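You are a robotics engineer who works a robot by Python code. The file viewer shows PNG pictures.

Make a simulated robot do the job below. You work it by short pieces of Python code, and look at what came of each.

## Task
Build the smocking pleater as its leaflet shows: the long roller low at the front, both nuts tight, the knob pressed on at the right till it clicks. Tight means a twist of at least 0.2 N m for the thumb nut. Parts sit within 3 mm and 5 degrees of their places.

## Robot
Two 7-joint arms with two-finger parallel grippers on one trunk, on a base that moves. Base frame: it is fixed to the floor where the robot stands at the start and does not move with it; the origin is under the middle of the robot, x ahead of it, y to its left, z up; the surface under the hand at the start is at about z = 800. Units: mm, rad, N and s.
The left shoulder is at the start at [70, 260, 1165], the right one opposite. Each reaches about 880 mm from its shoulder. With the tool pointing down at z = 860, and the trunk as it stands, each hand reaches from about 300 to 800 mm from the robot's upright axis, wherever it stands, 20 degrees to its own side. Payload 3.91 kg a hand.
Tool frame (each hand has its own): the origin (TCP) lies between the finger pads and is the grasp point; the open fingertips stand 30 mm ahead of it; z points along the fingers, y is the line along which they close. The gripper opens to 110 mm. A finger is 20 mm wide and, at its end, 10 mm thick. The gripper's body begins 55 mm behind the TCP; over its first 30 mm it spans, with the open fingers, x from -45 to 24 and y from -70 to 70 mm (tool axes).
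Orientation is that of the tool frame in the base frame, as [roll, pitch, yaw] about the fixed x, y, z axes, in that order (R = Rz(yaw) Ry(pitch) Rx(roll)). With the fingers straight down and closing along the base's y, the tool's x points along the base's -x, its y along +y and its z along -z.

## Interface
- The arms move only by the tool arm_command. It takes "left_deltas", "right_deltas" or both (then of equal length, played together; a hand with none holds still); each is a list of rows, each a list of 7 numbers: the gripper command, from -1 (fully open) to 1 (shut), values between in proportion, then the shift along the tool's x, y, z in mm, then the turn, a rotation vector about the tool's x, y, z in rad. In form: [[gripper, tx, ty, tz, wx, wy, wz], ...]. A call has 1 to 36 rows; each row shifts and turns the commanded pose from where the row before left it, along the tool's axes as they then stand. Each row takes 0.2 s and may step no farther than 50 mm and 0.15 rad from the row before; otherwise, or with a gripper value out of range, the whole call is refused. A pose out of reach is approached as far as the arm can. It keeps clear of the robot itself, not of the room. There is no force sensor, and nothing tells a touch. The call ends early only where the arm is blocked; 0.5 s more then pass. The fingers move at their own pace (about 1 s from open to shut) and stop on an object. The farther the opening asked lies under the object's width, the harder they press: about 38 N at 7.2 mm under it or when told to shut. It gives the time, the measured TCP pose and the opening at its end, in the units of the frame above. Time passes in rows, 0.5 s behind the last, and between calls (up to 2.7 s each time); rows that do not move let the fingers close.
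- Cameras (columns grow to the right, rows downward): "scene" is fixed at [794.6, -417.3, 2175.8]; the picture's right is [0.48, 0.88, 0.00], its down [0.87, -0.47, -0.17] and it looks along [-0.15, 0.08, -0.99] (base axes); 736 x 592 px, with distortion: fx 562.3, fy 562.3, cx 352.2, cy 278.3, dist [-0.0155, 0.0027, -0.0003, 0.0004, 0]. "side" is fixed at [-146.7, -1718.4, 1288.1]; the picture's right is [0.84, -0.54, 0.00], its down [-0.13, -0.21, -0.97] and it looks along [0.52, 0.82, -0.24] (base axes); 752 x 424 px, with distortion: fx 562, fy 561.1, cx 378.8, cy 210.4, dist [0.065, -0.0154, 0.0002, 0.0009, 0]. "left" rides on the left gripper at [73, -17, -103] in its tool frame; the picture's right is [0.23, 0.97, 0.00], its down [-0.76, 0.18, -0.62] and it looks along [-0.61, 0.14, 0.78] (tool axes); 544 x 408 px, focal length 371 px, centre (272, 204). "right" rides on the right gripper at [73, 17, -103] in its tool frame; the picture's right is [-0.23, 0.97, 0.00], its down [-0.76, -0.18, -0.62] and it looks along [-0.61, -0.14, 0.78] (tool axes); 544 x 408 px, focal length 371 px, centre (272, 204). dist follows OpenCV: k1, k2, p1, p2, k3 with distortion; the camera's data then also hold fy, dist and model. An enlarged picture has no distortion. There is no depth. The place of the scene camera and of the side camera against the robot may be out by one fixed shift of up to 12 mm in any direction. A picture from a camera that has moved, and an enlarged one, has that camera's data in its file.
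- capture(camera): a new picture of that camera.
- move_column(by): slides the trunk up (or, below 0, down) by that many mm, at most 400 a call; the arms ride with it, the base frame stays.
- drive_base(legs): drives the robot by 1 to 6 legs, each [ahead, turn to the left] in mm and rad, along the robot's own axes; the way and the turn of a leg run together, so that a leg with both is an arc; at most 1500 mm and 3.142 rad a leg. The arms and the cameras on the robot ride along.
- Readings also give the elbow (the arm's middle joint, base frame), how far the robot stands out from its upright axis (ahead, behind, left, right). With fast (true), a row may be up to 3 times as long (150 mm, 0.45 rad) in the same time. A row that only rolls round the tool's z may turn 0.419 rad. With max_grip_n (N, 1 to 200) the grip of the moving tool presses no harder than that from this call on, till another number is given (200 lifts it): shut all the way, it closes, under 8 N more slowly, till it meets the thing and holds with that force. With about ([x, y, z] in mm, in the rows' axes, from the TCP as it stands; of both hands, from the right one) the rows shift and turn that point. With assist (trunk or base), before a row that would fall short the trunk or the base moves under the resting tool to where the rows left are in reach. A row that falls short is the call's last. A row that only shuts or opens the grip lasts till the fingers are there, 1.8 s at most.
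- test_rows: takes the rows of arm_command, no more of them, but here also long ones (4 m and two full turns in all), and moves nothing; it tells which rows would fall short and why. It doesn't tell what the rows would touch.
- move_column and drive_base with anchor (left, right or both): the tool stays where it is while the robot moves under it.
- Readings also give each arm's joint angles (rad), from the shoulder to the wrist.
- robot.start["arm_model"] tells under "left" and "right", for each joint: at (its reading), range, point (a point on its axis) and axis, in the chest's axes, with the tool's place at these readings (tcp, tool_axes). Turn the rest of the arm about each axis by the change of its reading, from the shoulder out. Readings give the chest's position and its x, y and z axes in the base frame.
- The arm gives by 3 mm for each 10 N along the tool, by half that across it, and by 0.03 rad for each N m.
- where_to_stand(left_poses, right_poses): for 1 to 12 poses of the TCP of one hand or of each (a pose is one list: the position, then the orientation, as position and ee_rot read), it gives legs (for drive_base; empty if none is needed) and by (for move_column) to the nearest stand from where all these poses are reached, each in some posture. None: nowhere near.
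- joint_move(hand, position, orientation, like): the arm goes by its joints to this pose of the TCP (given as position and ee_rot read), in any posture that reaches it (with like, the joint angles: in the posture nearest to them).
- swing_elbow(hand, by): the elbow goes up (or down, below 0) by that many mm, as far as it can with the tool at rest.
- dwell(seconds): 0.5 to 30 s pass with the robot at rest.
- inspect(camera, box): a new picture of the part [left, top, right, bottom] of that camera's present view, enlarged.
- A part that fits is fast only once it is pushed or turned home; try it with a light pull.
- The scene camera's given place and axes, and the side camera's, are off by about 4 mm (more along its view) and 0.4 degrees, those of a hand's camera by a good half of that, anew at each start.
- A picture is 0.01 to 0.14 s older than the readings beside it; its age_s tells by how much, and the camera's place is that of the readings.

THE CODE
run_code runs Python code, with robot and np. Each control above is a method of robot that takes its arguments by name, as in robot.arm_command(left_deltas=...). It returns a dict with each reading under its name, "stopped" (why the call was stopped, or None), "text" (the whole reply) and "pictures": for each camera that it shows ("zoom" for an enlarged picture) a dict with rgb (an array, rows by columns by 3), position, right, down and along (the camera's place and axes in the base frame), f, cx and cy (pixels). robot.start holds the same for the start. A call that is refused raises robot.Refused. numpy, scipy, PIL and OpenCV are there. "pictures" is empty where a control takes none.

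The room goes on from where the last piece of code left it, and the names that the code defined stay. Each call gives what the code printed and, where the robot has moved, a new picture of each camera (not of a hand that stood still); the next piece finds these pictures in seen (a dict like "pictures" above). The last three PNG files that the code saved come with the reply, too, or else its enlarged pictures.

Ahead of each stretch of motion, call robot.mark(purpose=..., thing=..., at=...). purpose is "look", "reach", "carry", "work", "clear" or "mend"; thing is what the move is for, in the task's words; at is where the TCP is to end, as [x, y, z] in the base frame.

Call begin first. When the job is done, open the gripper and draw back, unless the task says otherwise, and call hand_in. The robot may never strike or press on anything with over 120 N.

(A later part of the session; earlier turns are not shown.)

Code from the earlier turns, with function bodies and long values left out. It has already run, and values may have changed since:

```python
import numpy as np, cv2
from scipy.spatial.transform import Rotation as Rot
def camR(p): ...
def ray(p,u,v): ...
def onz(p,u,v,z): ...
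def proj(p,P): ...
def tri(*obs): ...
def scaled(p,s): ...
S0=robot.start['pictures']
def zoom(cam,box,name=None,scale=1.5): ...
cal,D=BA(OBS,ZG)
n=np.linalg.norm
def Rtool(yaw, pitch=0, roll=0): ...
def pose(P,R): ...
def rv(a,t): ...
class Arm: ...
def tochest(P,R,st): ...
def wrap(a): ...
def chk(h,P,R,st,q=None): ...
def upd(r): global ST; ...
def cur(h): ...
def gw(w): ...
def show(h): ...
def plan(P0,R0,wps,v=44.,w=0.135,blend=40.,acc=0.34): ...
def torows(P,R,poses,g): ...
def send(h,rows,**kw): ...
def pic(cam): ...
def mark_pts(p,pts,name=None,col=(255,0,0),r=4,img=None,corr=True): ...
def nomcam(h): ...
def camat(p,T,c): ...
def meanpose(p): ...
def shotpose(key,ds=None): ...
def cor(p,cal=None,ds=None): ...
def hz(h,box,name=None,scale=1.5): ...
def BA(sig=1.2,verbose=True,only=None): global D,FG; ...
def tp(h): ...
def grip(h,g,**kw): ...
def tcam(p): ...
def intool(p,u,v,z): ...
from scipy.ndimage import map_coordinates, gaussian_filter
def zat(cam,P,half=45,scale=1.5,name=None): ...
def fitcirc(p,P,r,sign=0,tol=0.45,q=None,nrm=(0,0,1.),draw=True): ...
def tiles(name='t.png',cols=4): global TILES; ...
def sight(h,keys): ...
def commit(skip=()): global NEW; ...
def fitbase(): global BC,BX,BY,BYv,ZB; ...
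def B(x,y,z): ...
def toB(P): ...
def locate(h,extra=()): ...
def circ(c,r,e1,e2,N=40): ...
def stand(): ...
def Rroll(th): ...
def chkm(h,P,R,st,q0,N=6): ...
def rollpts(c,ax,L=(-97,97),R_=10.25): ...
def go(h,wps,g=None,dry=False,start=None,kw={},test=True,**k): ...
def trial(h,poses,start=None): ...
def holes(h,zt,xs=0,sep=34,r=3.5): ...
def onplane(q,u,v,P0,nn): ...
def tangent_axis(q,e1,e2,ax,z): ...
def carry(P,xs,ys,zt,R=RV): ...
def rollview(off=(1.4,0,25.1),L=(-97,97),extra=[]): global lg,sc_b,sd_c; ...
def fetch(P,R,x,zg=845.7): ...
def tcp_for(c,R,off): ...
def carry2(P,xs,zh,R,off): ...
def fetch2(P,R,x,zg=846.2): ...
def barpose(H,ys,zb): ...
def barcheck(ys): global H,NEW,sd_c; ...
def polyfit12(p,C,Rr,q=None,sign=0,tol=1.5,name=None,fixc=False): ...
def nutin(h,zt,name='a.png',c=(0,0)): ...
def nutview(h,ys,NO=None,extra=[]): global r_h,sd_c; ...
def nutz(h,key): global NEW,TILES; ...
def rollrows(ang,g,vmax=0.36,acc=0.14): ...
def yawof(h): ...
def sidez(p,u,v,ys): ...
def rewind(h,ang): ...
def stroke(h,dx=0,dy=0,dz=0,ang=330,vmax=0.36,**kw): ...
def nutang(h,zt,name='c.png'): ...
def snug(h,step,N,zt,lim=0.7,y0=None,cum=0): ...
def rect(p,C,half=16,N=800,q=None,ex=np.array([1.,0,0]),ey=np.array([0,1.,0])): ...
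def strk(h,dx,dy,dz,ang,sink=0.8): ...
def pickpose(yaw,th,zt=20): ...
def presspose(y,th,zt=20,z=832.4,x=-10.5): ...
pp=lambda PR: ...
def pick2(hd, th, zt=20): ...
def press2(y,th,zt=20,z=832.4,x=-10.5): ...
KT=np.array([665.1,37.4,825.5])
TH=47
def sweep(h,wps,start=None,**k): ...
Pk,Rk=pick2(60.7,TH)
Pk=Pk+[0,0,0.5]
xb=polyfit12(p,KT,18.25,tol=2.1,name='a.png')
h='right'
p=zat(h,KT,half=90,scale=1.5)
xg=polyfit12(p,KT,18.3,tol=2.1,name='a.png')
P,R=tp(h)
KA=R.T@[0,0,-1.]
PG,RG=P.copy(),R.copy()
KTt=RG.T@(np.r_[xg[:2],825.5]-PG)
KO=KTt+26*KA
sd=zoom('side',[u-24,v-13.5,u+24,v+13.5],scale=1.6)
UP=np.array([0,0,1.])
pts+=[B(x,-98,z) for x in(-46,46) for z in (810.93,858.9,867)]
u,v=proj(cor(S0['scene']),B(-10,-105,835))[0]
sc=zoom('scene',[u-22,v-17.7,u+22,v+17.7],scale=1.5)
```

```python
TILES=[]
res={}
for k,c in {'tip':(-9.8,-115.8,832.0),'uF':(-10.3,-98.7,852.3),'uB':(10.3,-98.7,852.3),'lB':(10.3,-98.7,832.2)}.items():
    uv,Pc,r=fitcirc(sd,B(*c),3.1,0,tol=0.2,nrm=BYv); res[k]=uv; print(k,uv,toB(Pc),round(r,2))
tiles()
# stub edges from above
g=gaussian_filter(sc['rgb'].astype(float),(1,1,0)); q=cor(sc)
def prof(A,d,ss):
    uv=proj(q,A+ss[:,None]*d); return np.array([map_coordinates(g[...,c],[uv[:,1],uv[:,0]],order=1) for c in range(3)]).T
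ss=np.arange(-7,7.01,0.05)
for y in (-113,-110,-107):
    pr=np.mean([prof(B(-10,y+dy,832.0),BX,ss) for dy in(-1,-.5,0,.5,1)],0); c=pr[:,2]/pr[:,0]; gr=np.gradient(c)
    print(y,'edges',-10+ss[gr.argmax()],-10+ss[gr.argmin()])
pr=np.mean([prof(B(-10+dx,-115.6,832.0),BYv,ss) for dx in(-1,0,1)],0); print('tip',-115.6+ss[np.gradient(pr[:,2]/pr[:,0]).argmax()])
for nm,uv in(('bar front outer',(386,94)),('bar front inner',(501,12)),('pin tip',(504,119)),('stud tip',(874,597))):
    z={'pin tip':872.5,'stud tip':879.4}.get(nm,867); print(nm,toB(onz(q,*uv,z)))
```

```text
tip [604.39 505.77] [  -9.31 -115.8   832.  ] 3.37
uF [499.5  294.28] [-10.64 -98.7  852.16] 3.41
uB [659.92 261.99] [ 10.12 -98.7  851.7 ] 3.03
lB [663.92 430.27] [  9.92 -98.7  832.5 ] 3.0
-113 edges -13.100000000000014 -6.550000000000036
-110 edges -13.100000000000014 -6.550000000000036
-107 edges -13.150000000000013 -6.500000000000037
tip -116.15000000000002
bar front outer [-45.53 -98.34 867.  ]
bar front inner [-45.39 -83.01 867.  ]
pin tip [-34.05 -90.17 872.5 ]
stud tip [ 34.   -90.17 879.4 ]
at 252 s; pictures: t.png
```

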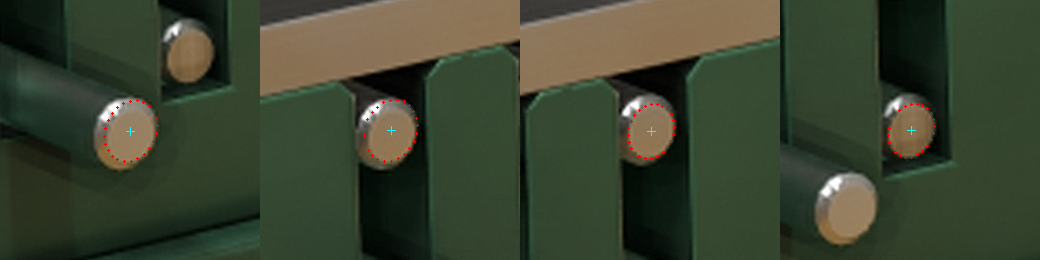

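```python
qs=cor(sd)
for nm,uv,y in (('tip face',(603.5,510),-115.95),('tip rim',(599,508.5),-114.95),('uF face',(501,299.5),-98.7),('uB face',(660,261.5),-98.7),('lB face',(665,428),-98.3),
               ('bar top front',(213,223),-98.2),('bar bot front',(216,295),-98.2),('bar top back',(922,69),-98.2),('bar bot back',(925,138),-98.2),('frame bot back',(939,543),-98),
               ('slotF front',(470,400),-98),('slotF back',(540,400),-98),('slotB back bottom',(705,462),-98),('slotB front',(633,350),-98),('slotF bottom',(474,514),-98)):
    print(nm,toB(onplane(qs,*uv,B(0,y,0),BYv)))
def kpose(y,x=-9.8,z=831.7,dz=0):
    R0=Rtool(98.25,43); a=R0@KA; ax=np.cross(a,BYv); R=Rot.from_rotvec(ax/n(ax)*np.arcsin(n(ax))).as_matrix()@R0
    return B(x,y,z+dz)-R@KO,R
P,R=tp('right')
Pe,Re=kpose(-124); print(Pe,Re@KA,Re[:,1])
wpk=[(P+[-6,-10,55],R),(np.array([580,-230,950.]),Rtool(190,-12)),(B(0,-200,935),Rtool(112,36)),(kpose(-150,dz=12)[0],Re),(Pe,Re,14)]
sweep('right',wpk,w=0.145); go('right',wpk+[kpose(-96)],dry=True,w=0.145);
```

```text
tip face [  -9.54 -115.95  831.61]
tip rim [  -9.45 -114.95  831.52]
uF face [-10.47 -98.7  851.54]
uB face [ 10.14 -98.7  851.75]
lB face [ 10.34 -98.3  832.58]
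bar top front [-45.87 -98.2  867.  ]
bar bot front [-45.86 -98.2  859.  ]
bar top back [ 45.72 -98.2  866.81]
bar bot back [ 45.86 -98.2  858.83]
frame bot back [ 46.35 -98.   811.64]
slotF front [-14.43 -98.   840.8 ]
slotF back [ -5.49 -98.   838.97]
slotB back bottom [ 15.61 -98.   827.51]
slotB front [  6.72 -98.   842.18]
slotF bottom [-14.46 -98.   827.86]
[ 467.08 -452.66  845.2 ] [-0.14  0.99 -0.  ] [-0.99 -0.15  0.  ]
u 0.13 P [657.  25. 841.] | tips low [630.  58. 813.] xmax 706 | body low [562.  -3. 845.] xmax 707 | cam low [637.   9. 944.] xmax 701 | wrist low [ 586. -104.  902.] xmax 652 
u 0.52 P [655.  21. 862.] | tips low [627.  54. 834.] xmax 704 | body low [559.  -7. 866.] xmax 704 | cam low [634.   5. 966.] xmax 698 | wrist low [ 583. -108.  924.] xmax 649 
u 1.04 P [649.   5. 889.] | tips low [690.  -3. 861.] xmax 698 | body low [672. -92. 895.] xmax 698 | cam low [677. -37. 993.] xmax 695 | wrist low [ 574. -120.  954.] xmax 642 
u 1.17 P [640. -26. 899.] | tips low [678. -40. 869.] xmax 687 | body low [ 652. -125.  908.] xmax 685 | cam low [ 670.  -67. 1003.] xmax 693 | wrist low [ 556. -139.  975.] xmax 632 
u 1.31 P [630. -59. 907.] | tips low [664. -79. 875.] xmax 676 | body low [ 632. -158.  921.] xmax 673 | cam low [ 663.  -98. 1011.] xmax 692 | wrist low [ 540. -158.  995.] xmax 623 
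u 1.44 P [620. -93. 916.] | tips low [ 649. -118.  882.] xmax 663 | body low [ 612. -190.  934.] xmax 659 | cam low [ 656. -130. 1019.] xmax 689 | wrist low [ 526. -176. 1014.] xmax 615 
u 1.58 P [ 610. -126.  924.] | tips low [ 634. -156.  890.] xmax 650 | body low [ 592. -221.  948.] xmax 646 | cam low [ 649. -163. 1026.] xmax 687 | wrist low [ 515. -193. 1033.] xmax 608 
u 1.71 P [ 601. -159.  932.] | tips low [ 618. -193.  899.] xmax 635 | body low [ 574. -250.  962.] xmax 633 | cam low [ 643. -196. 1034.] xmax 683 | wrist low [ 506. -210. 1051.] xmax 602 
u 1.85 P [ 591. -192.  941.] | tips low [ 602. -229.  908.] xmax 620 | body low [ 556. -278.  977.] xmax 619 | cam low [ 636. -229. 1041.] xmax 679 | wrist low [ 500. -226. 1068.] xmax 601 
u 1.98 P [ 581. -225.  947.] | tips low [ 585. -265.  915.] xmax 604 | body low [ 539. -305.  990.] xmax 605 | cam low [ 628. -263. 1045.] xmax 674 | wrist low [ 496. -243. 1081.] xmax 601 
u 2.08 P [ 572. -251.  948.] | tips low [ 570. -290.  915.] xmax 589 | body low [ 525. -326.  993.] xmax 593 | cam low [ 622. -296. 1042.] xmax 669 | wrist low [ 496. -262. 1088.] xmax 604 
u 2.17 P [ 563. -275.  947.] | tips low [ 554. -312.  914.] xmax 578 | body low [ 510. -347.  993.] xmax 586 | cam low [ 613. -330. 1036.] xmax 664 | wrist low [ 510. -323. 1090.] xmax 606 
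u 2.26 P [ 554. -299.  946.] | tips low [ 538. -333.  912.] xmax 572 | body low [ 497. -366.  993.] xmax 589 | cam low [ 604. -364. 1028.] xmax 660 | wrist low [ 542. -370. 1089.] xmax 605 
u 2.36 P [ 545. -323.  945.] | tips low [ 542. -360.  909.] xmax 566 | body low [ 550. -405.  988.] xmax 592 | cam low [ 638. -411. 1017.] xmax 656 | wrist low [ 576. -394. 1084.] xmax 608 
u 2.45 P [ 536. -348.  943.] | tips low [ 526. -382.  906.] xmax 560 | body low [ 534. -431.  983.] xmax 594 | cam low [ 623. -448. 1005.] xmax 650 | wrist low [ 568. -428. 1078.] xmax 612 
u 2.54 P [ 527. -372.  942.] | tips low [ 511. -403.  905.] xmax 553 | body low [ 518. -456.  978.] xmax 596 | cam low [ 606. -484.  994.] xmax 641 | wrist low [ 559. -461. 1071.] xmax 617 
u 2.63 P [ 519. -396.  941.] | tips low [ 496. -423.  904.] xmax 546 | body low [ 502. -480.  975.] xmax 595 | cam low [ 586. -519.  982.] xmax 629 | wrist low [ 548. -494. 1063.] xmax 619 
u 2.72 P [ 510. -420.  939.] | tips low [ 481. -443.  903.] xmax 539 | body low [ 485. -503.  971.] xmax 593 | cam low [ 565. -552.  971.] xmax 615 | wrist low [ 575. -510. 1054.] xmax 617 
u 2.82 P [ 501. -445.  938.] | tips low [ 467. -462.  903.] xmax 532 | body low [ 469. -525.  969.] xmax 588 | cam low [ 542. -583.  961.] xmax 597 | wrist low [ 563. -546. 1044.] xmax 613 
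u 2.91 P [ 492. -468.  936.] | tips low [ 454. -480.  903.] xmax 524 | body low [ 453. -546.  966.] xmax 582 | cam low [ 518. -611.  951.] xmax 577 | wrist low [ 549. -581. 1033.] xmax 604 
u 3.00 P [ 484. -483.  927.] | tips low [ 444. -489.  897.] xmax 518 | body low [ 439. -557.  957.] xmax 575 | cam low [ 495. -629.  934.] xmax 557 | wrist low [ 534. -606. 1016.] xmax 597 
u 3.52 P [ 477. -485.  894.] | tips low [ 435. -485.  865.] xmax 512 | body low [ 423. -555.  921.] xmax 563 | cam low [ 469. -632.  893.] xmax 530 | wrist low [ 512. -619.  975.] xmax 575 
u 3.88 P [ 472. -480.  867.] | tips low [ 431. -474.  837.] xmax 509 | body low [ 413. -546.  891.] xmax 554 | cam low [ 452. -625.  860.] xmax 512 | wrist low [ 497. -619.  941.] xmax 559 
u 4.25 P [ 470. -471.  855.] | tips low [ 508. -453.  826.] xmax 508 | body low [ 547. -516.  879.] xmax 550 | cam low [ 500. -608.  846.] xmax 505 | wrist low [ 491. -612.  927.] xmax 552 
u 4.74 P [ 468. -459.  848.] | tips low [ 506. -441.  819.] xmax 506 | body low [ 545. -503.  872.] xmax 548 | cam low [ 498. -595.  839.] xmax 503 | wrist low [ 489. -600.  921.] xmax 550 
u 5.00 P [ 467. -453.  845.] | tips low [ 505. -434.  816.] xmax 505 | body low [ 544. -497.  869.] xmax 547 | cam low [ 497. -589.  836.] xmax 502 | wrist low [ 488. -593.  918.] xmax 549 
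28 rows every row is in reach
at 252 s; pictures: scene, side
```

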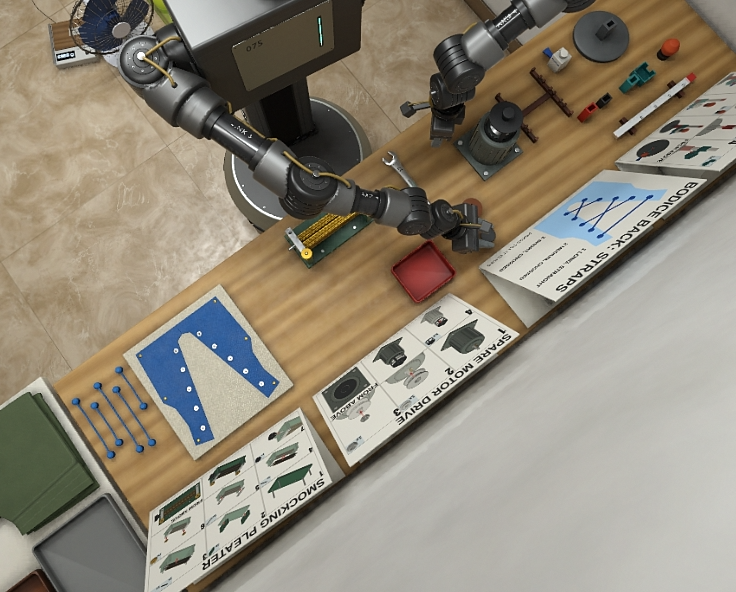

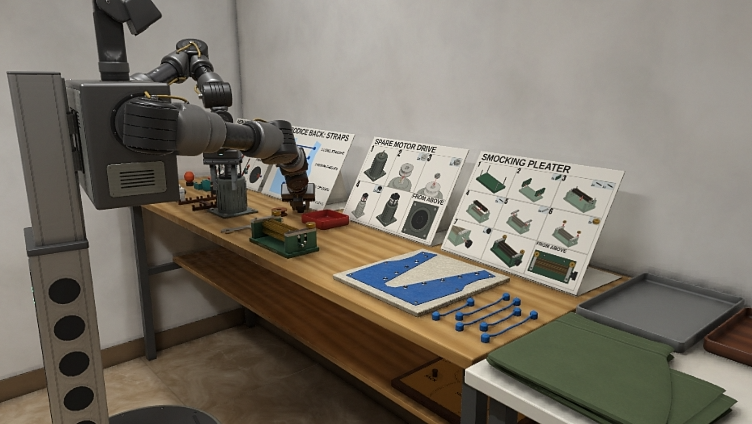

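```python
h='right'; P,R=tp(h)
SX,SZ,SY=-9.7,831.6,-115.95
Pm,Re=kpose(-152,SX,SZ,dz=52)
robot.mark(purpose='carry',thing='knob',at=[float(x) for x in kpose(-115,SX,SZ)[0]])
wpk=[(P+[-6,-10,55],R),(np.array([580,-230,953.]),Rtool(190,-12)),(B(4,-180,940),Rtool(114,35)),(Pm,Re)]
go(h,wpk,g=1.0,w=0.145)
LM={'barTF':(-45.8,-98.2,867),'barBF':(-45.8,-98.2,859),'barTB':(45.8,-98.2,866.9),'barBB':(45.8,-98.2,858.9),'uF':(-10.45,-98.7,851.55),'uB':(10.15,-98.7,851.7),'lB':(10.3,-98.3,832.5),'tip':(SX,SY,SZ)}
def kview(name='a.png',box=[122,20,422,245]):
    p=hz(h,box,scale=2); P,R=tp(h)
    pts=[B(*LM[k]) for k in LM]
    for k in('uF','uB','lB','tip'): pts+=circ(B(*LM[k]),3,BX,UP,12)
    mark_pts(p,pts,name,r=1); print('hub face',toB(P+R@KO),'axis',(R@KA)@np.array([BX,BYv,UP]).T); return p
pm=kview()
u,v=proj(cor(S0['side']),B(0,-190,860))[0]; zoom('side',[u-70,v-40,u+70,v+39],'b.png');
```

```text
right t 257.6 P [ 469.1 -479.7  896.3] yaw 98.12 z-axis [ -94.  674. -732.] w 36.7 q [1.47, 1.075, -1.669, 1.967, -0.89, 0.428, 0.822] el [302.6, -800.6, 1143.7] base [32.0, -220.7, -0.002] chest z 1166.0
  off by [-2.09  0.66 -0.8 ] [ 2.3 -1.6 -6. ] rows 25
hub face [ -11.76 -151.07  883.11] axis [0. 1. 0.]
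at 258 s; pictures: scene, right, side, a.png, b.png
```

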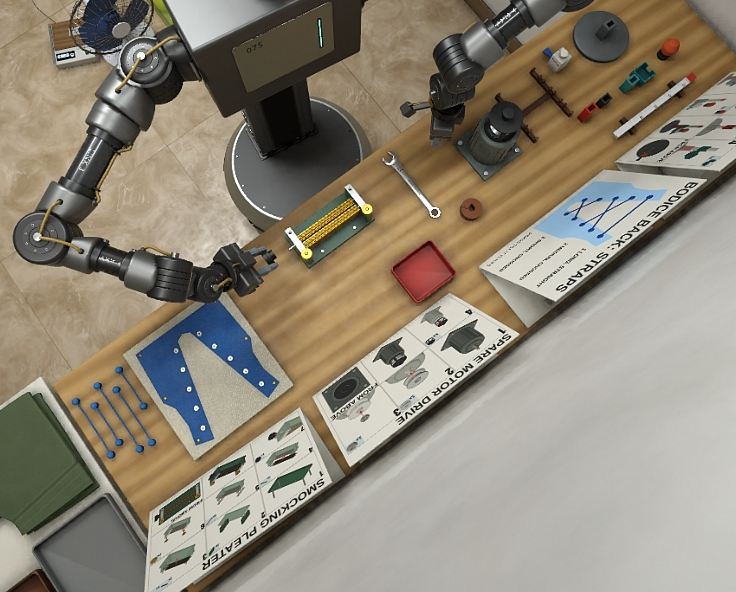

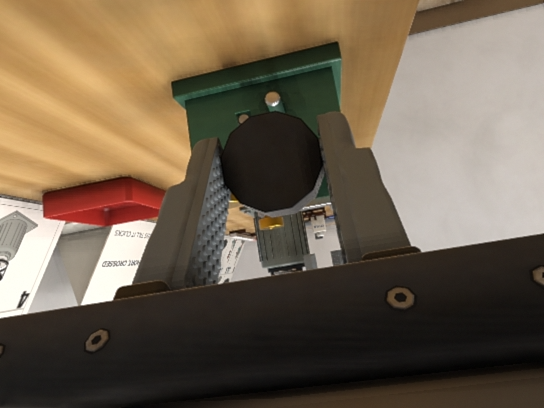

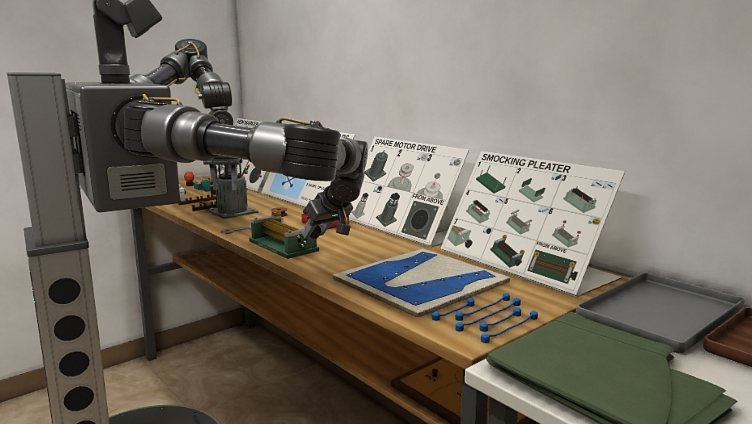

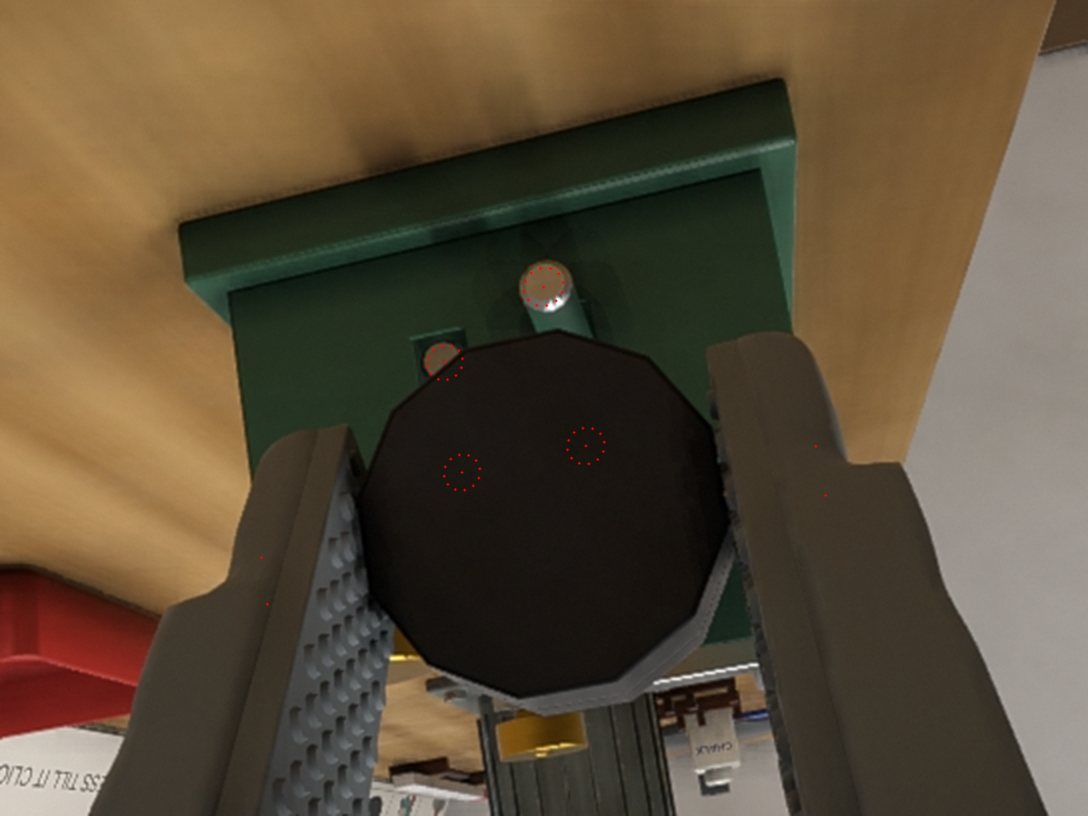

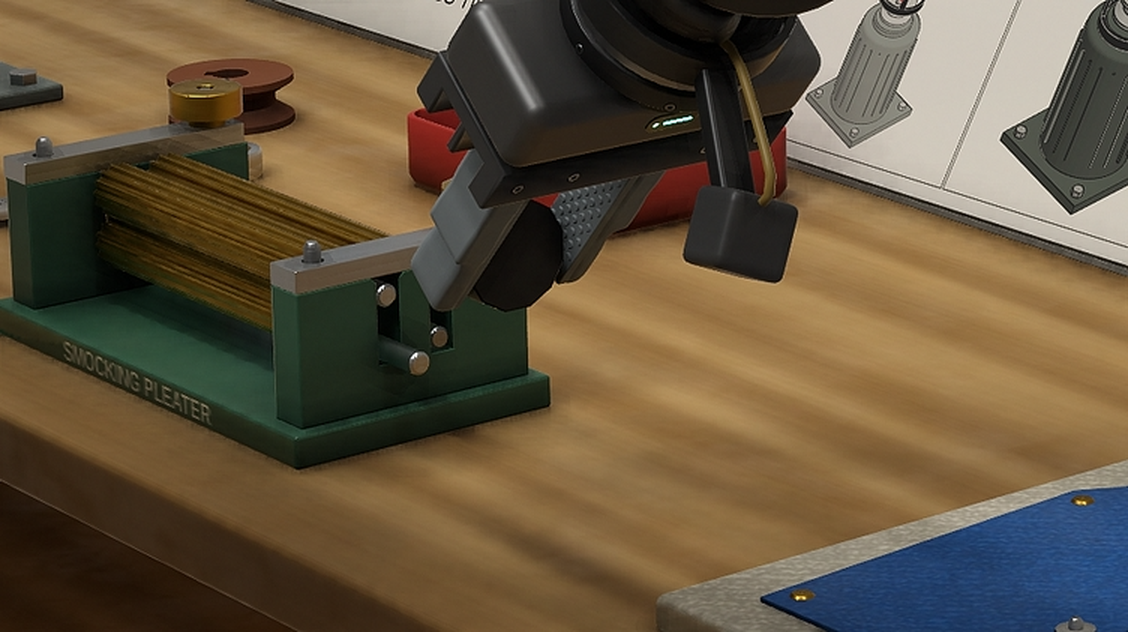

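```python
h='right'
def kfit(name='c.png'):
    """knob's top face in the tool frame: fit in the frame it had at the grasp"""
    P,R=cur(h); p=zat(h,P+R@KTt,half=90,scale=1.5); q=dict(tcam(p))
    q['position']=PG+RG@q['position']
    for k in('right','down','along'): q[k]=RG@q[k]
    x=polyfit12(p,np.r_[xg[:2],825.5],18.33,q=q,tol=0.9,name=name)
    print('knob face shift',(x[:2]-xg[:2]).round(2),'r',round(x[2],2),'-> nearer by %.1f mm'%((1-18.33/x[2])*131.5),'angle',round((x[3]-xg[3]+15)%30-15,1)); return x
kfit()
Pe,Re=kpose(-121.5,SX,SZ)
go(h,[(kpose(-140,SX,SZ,dz=8)[0],Re,30),(Pe,Re,10)],g=1.0,blend=12)
pm=kview(box=[122,60,422,285])
u,v=proj(cor(S0['side']),B(0,-125,840))[0]; sd=zoom('side',[u-31,v-17.5,u+31,v+17.5]); P,R=tp(h)
mark_pts(sd,circ(P+R@KTt,19,R[:,1],np.cross(R@KA,R[:,1]),36)+circ(P+R@KO,12,R[:,1],np.cross(R@KA,R[:,1]),36),'b.png',r=1)
u,v=proj(cor(S0['scene']),B(-10,-115,835))[0]; sc=zoom('scene',[u-22,v-17.7,u+22,v+17.7],scale=1.5)
mark_pts(sc,circ(P+R@KTt,19,R[:,1],np.cross(R@KA,R[:,1]),36)+circ(P+R@KO,12,R[:,1],np.cross(R@KA,R[:,1]),36),'c.png',r=1)
```

```text
knob face shift [-0. -0.] r 18.29 -> nearer by -0.3 mm angle 0.4
right t 259.2 P [ 466.5 -451.4  844.7] yaw 98.24 z-axis [-101.  673. -733.] w 36.7 q [1.347, 0.995, -1.686, 1.93, -0.81, 0.326, 0.794] el [323.2, -783.9, 1109.6] base [32.0, -220.7, -0.002] chest z 1166.0
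  off by [-0.32 -1.23 -0.4 ] [0.6 2.7 0.2] rows 6
hub face [ -10.75 -122.02  831.19] axis [0. 1. 0.]
at 259 s; pictures: scene, right, side, a.png, b.png, c.png
```

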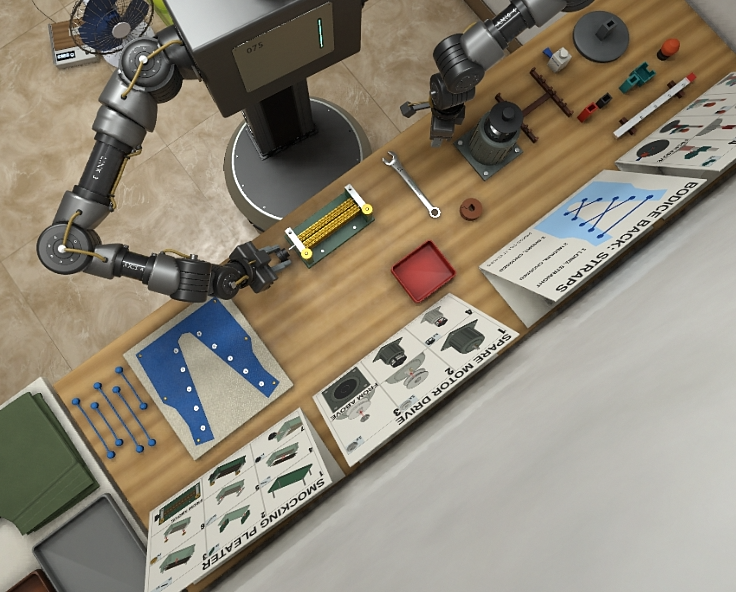

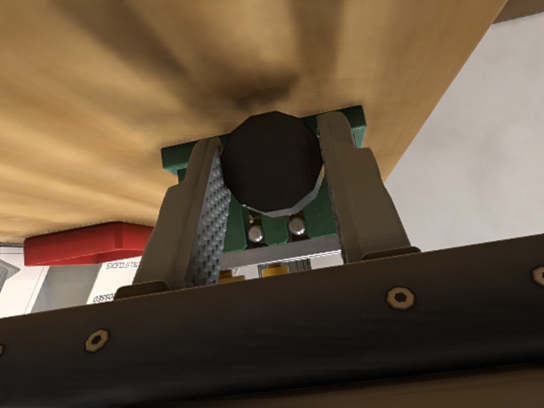

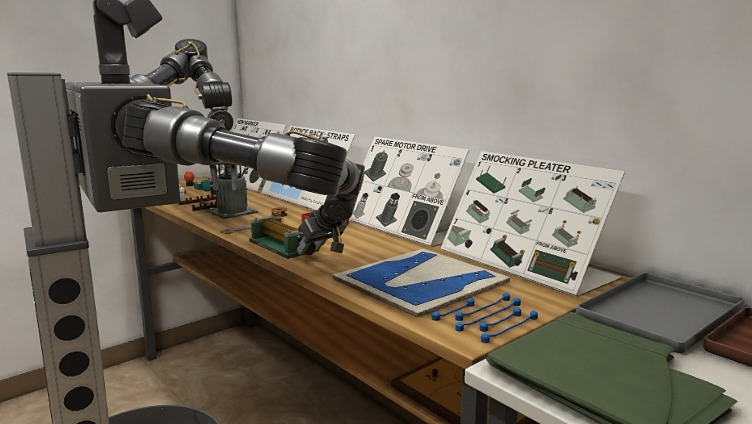

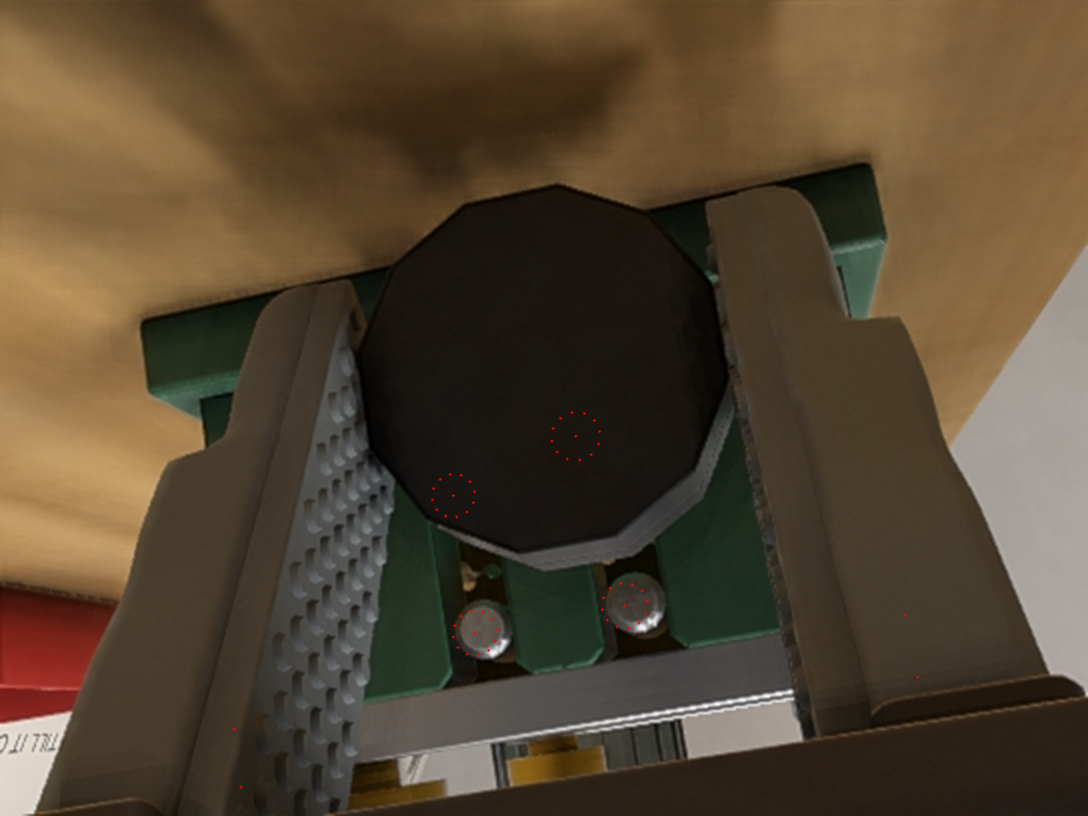

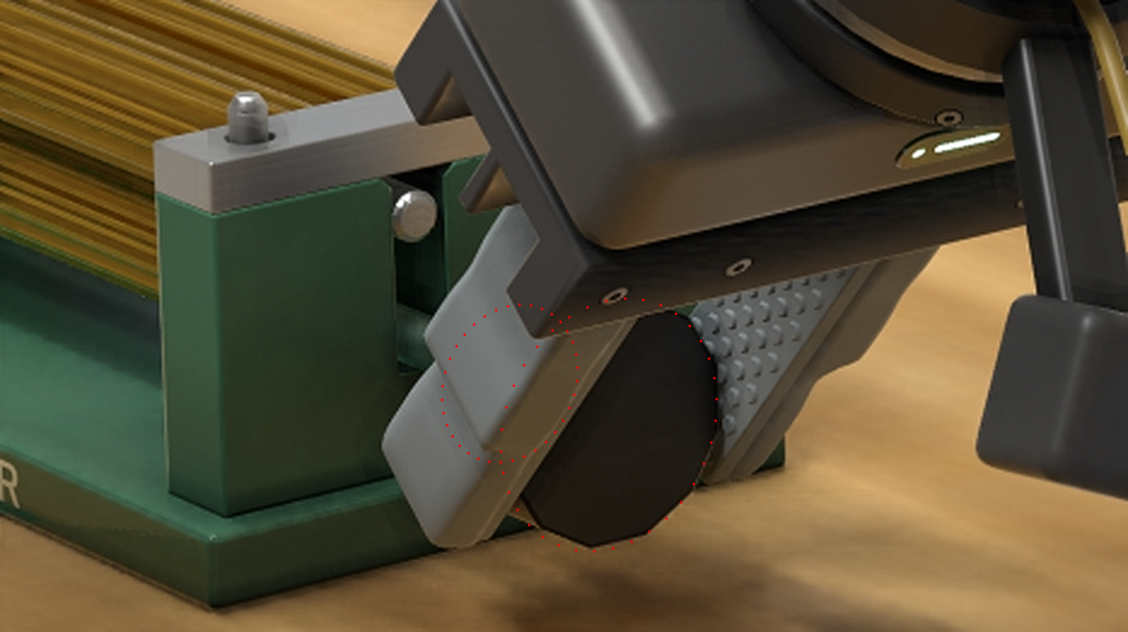

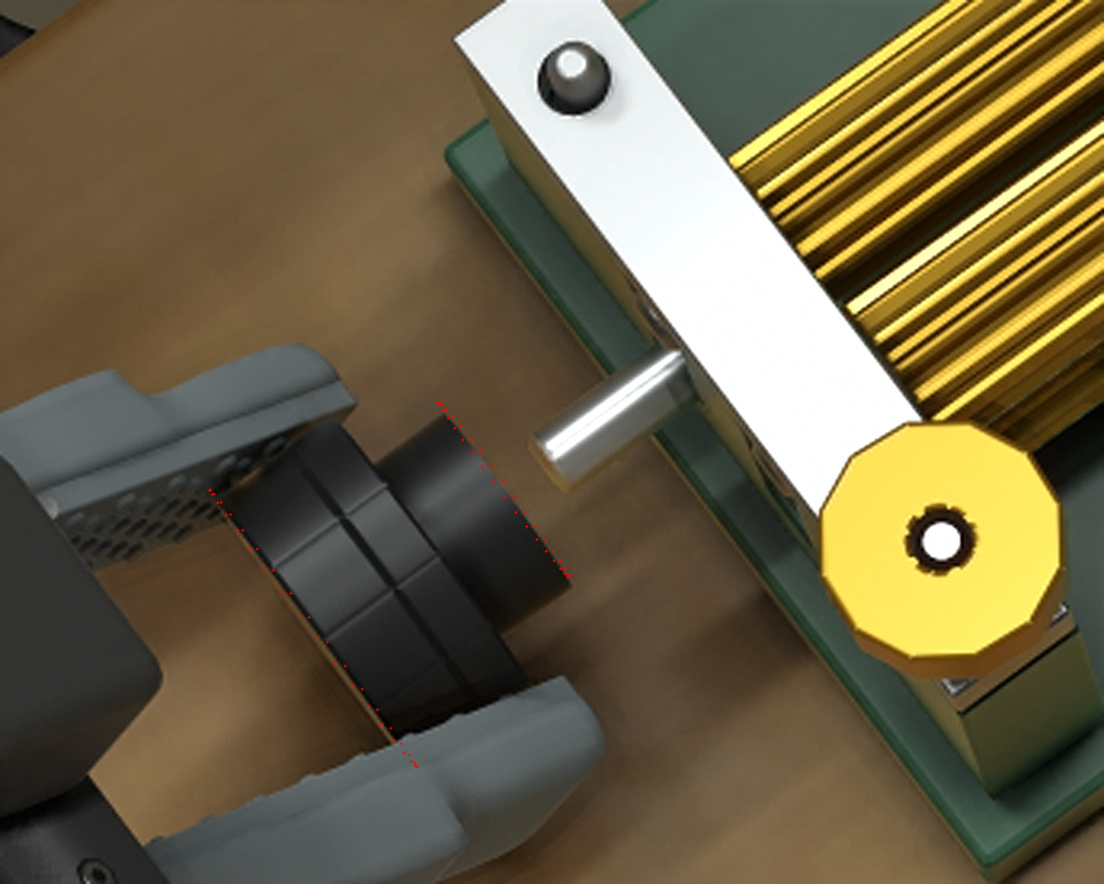

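```python
h='right'; P,R=tp(h)
robot.mark(purpose='work',thing='knob',at=[float(x) for x in kpose(-100,SX,SZ)[0]])
A=R.T@BYv
def push(steps,g=1.0,**kw):
    r=send(h,[[float(g),*[float(v) for v in A*s],0,0,0] for s in steps],**kw); show(h); return r
def ktop(name='c.png'):
    global sc
    P,R=tp(h)
    u,v=proj(cor(S0['scene']),B(-10,-115,835))[0]; sc=zoom('scene',[u-22,v-17.7,u+22,v+17.7],scale=1.5); q=cor(sc)
    g=gaussian_filter(sc['rgb'].astype(float),(1,1,0)); ss=np.arange(-152,-96,0.05)
    def pr(x,z): 
        uv=proj(q,np.array([B(x,y,z) for y in ss])); return np.array([map_coordinates(g[...,c],[uv[:,1],uv[:,0]],order=1,mode='nearest') for c in range(3)]).T
    mark_pts(sc,[B(SX+dx,y,SZ) for dx in(-14,14) for y in np.arange(-130,-97,2)]+[B(SX+dx,y,SZ) for dx in(-15,15) for y in np.arange(-130,-97,10)],name,r=1)
    print('hub face by readings',toB(P+R@KO),'axis',((R@KA)@np.array([BX,BYv,UP]).T*1000).round())
push([2,3,3,3,2,1]); pm=kview(box=[122,60,422,285]); kfit('b.png'); ktop()
```

```text
right t 260.7 P [ 465.4 -436.6  844.8] yaw 98.24 z-axis [-101.  674. -732.] w 36.7 q [1.339, 0.97, -1.677, 1.948, -0.803, 0.298, 0.826] el [326.8, -780.4, 1108.5] base [31.9, -220.7, -0.002] chest z 1166.0
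hub face [  -9.43 -107.56  831.3 ] axis [0. 1. 0.]
knob face shift [0.02 0.06] r 18.32 -> nearer by -0.1 mm angle 0.4
hub face by readings [  -9.43 -107.56  831.3 ] axis [   0. 1000.    3.]
at 261 s; pictures: scene, right, side, a.png, b.png, c.png
```

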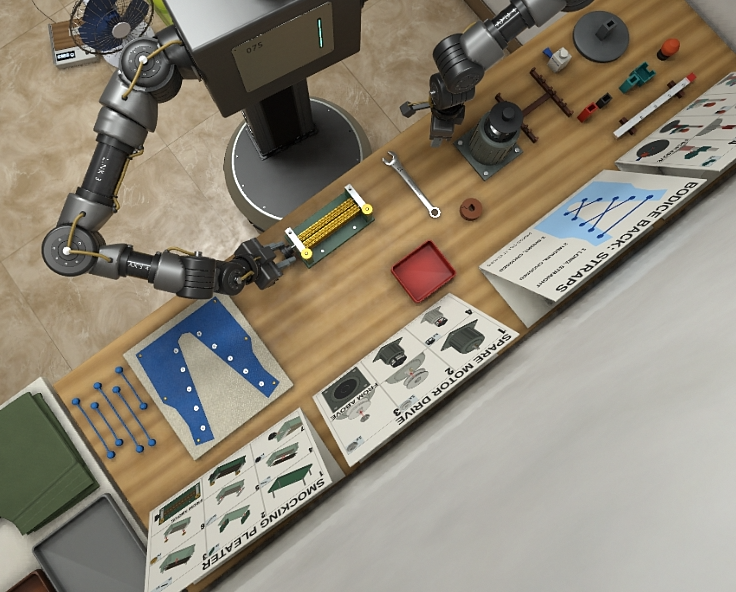

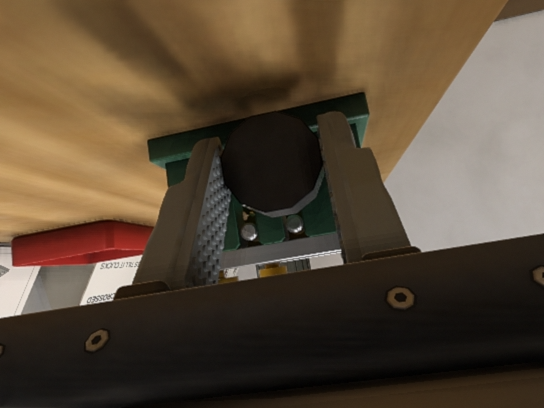

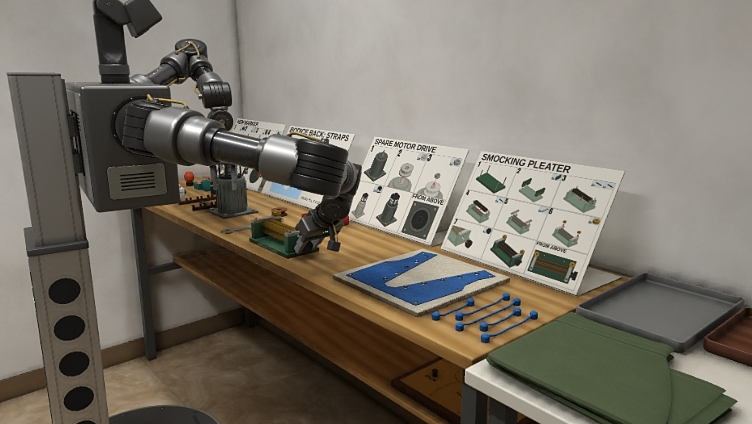

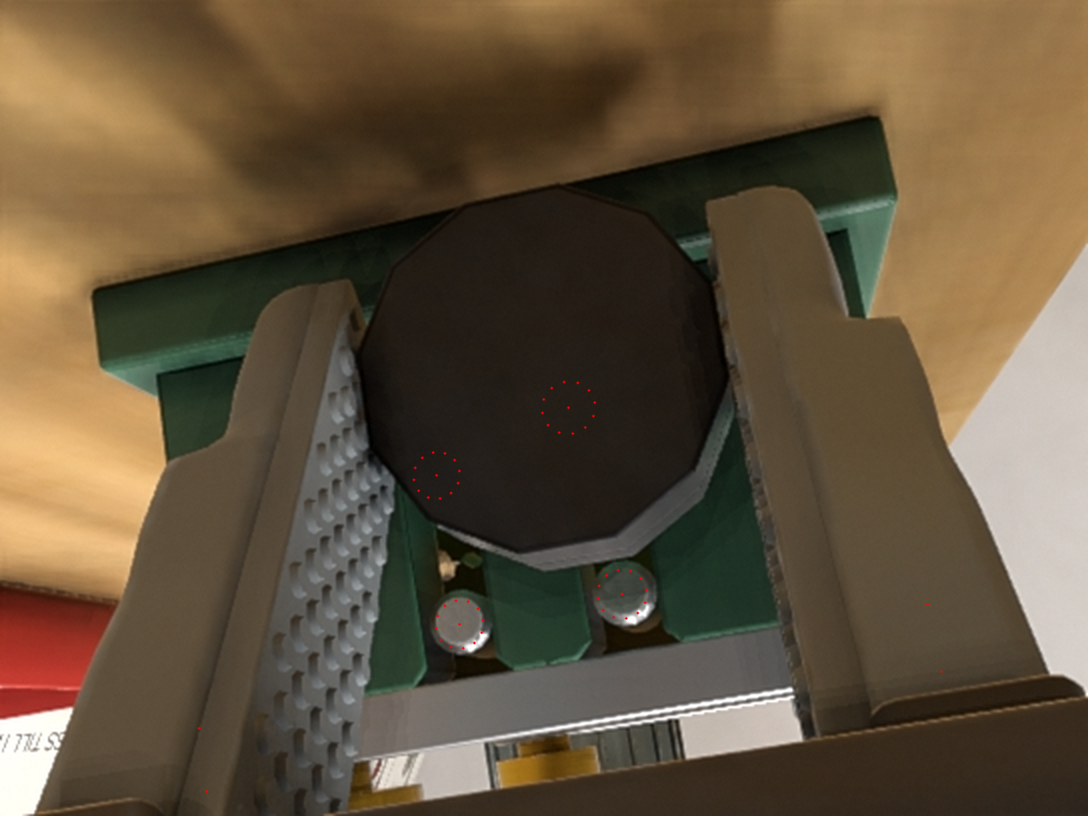

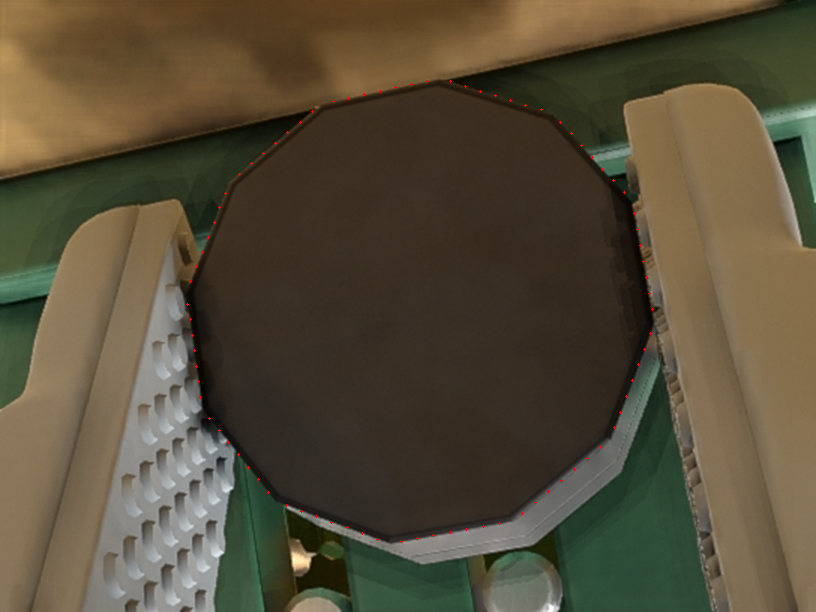

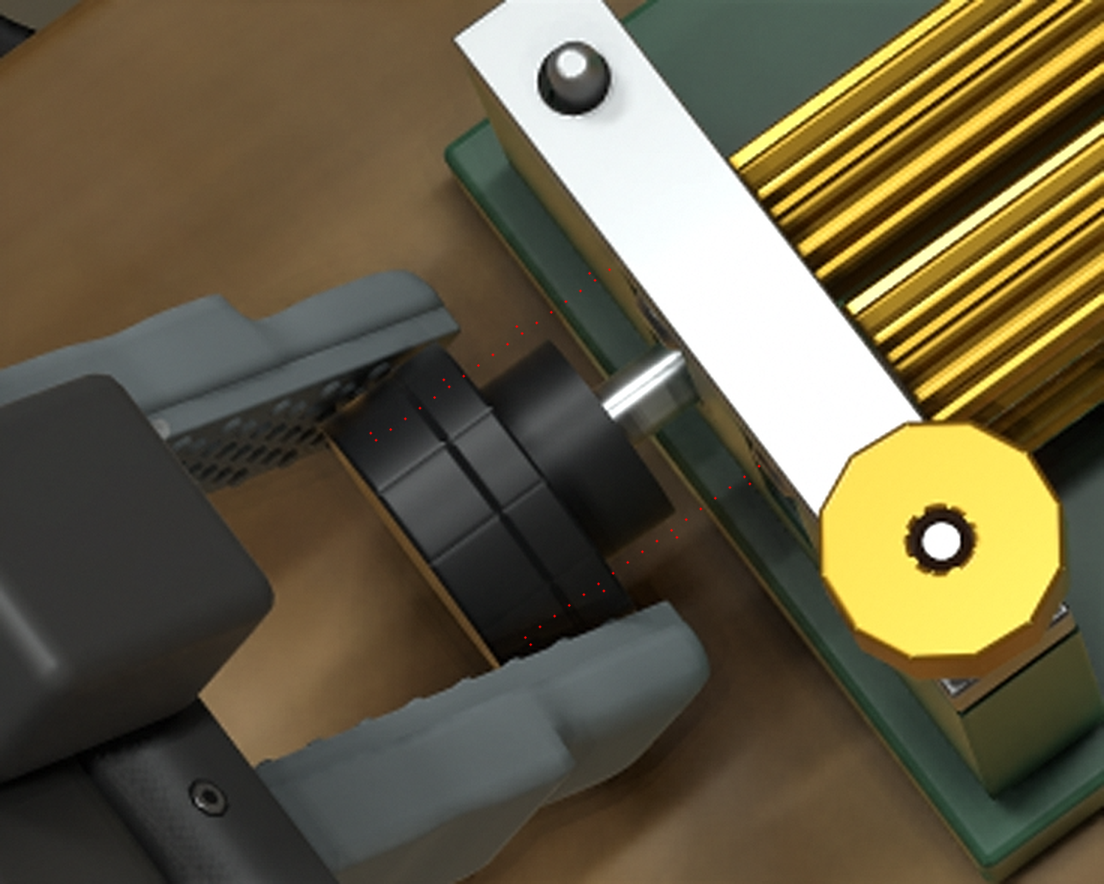

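```python
def hubmeas():
    q=cor(sc); g=gaussian_filter(sc['rgb'].astype(float),(1,1,0)); out=[]
    def edge(x,z,ys,sgn,ch):
        uv=proj(q,np.array([B(x,y,z) for y in ys])); pr=np.array([map_coordinates(g[...,c],[uv[:,1],uv[:,0]],order=1,mode='nearest') for c in range(3)]).T
        return ys[np.argmax(sgn*np.gradient(pr@ch))]
    # hub's front edge where it crosses the bright stub; the groove's and the cap's edges on the head
    yh=np.median([edge(SX+dx,SZ+11,np.arange(-112,-98.3,0.05),1,np.ones(3)) for dx in(-2,-1,0,1)])
    yt=np.median([edge(SX+dx,SZ-17.5,np.arange(yh-29,yh-23,0.05),1,np.array([-1,0,1.])) for dx in(-6,-4,-2,0)])
    print('hub face y %.2f, top face y %.2f (=> hub %.2f)'%(yh,yt,yt+26)); return yh,yt
hubmeas(); YC=-107.7
push([2,2,2,1]); YC+=7; ktop(); hubmeas(); kfit('b.png'); print('commanded',YC)
```

```text
hub face y -103.48, top face y -129.30 (=> hub -103.30)
right t 261.7 P [ 463.7 -429.8  844.5] yaw 98.18 z-axis [-100.  671. -734.] w 36.7 q [1.335, 0.96, -1.672, 1.958, -0.801, 0.281, 0.841] el [334.0, -776.3, 1108.8] base [32.0, -220.7, -0.002] chest z 1166.1
hub face by readings [  -9.87 -100.9   830.97] axis [   1. 1000.   -1.]
hub face y -111.50, top face y -136.50 (=> hub -110.50)
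knob face shift [0.04 0.08] r 18.33 -> nearer by -0.0 mm angle 0.1
commanded -100.7
at 262 s; pictures: scene, right, side, c.png, b.png
```

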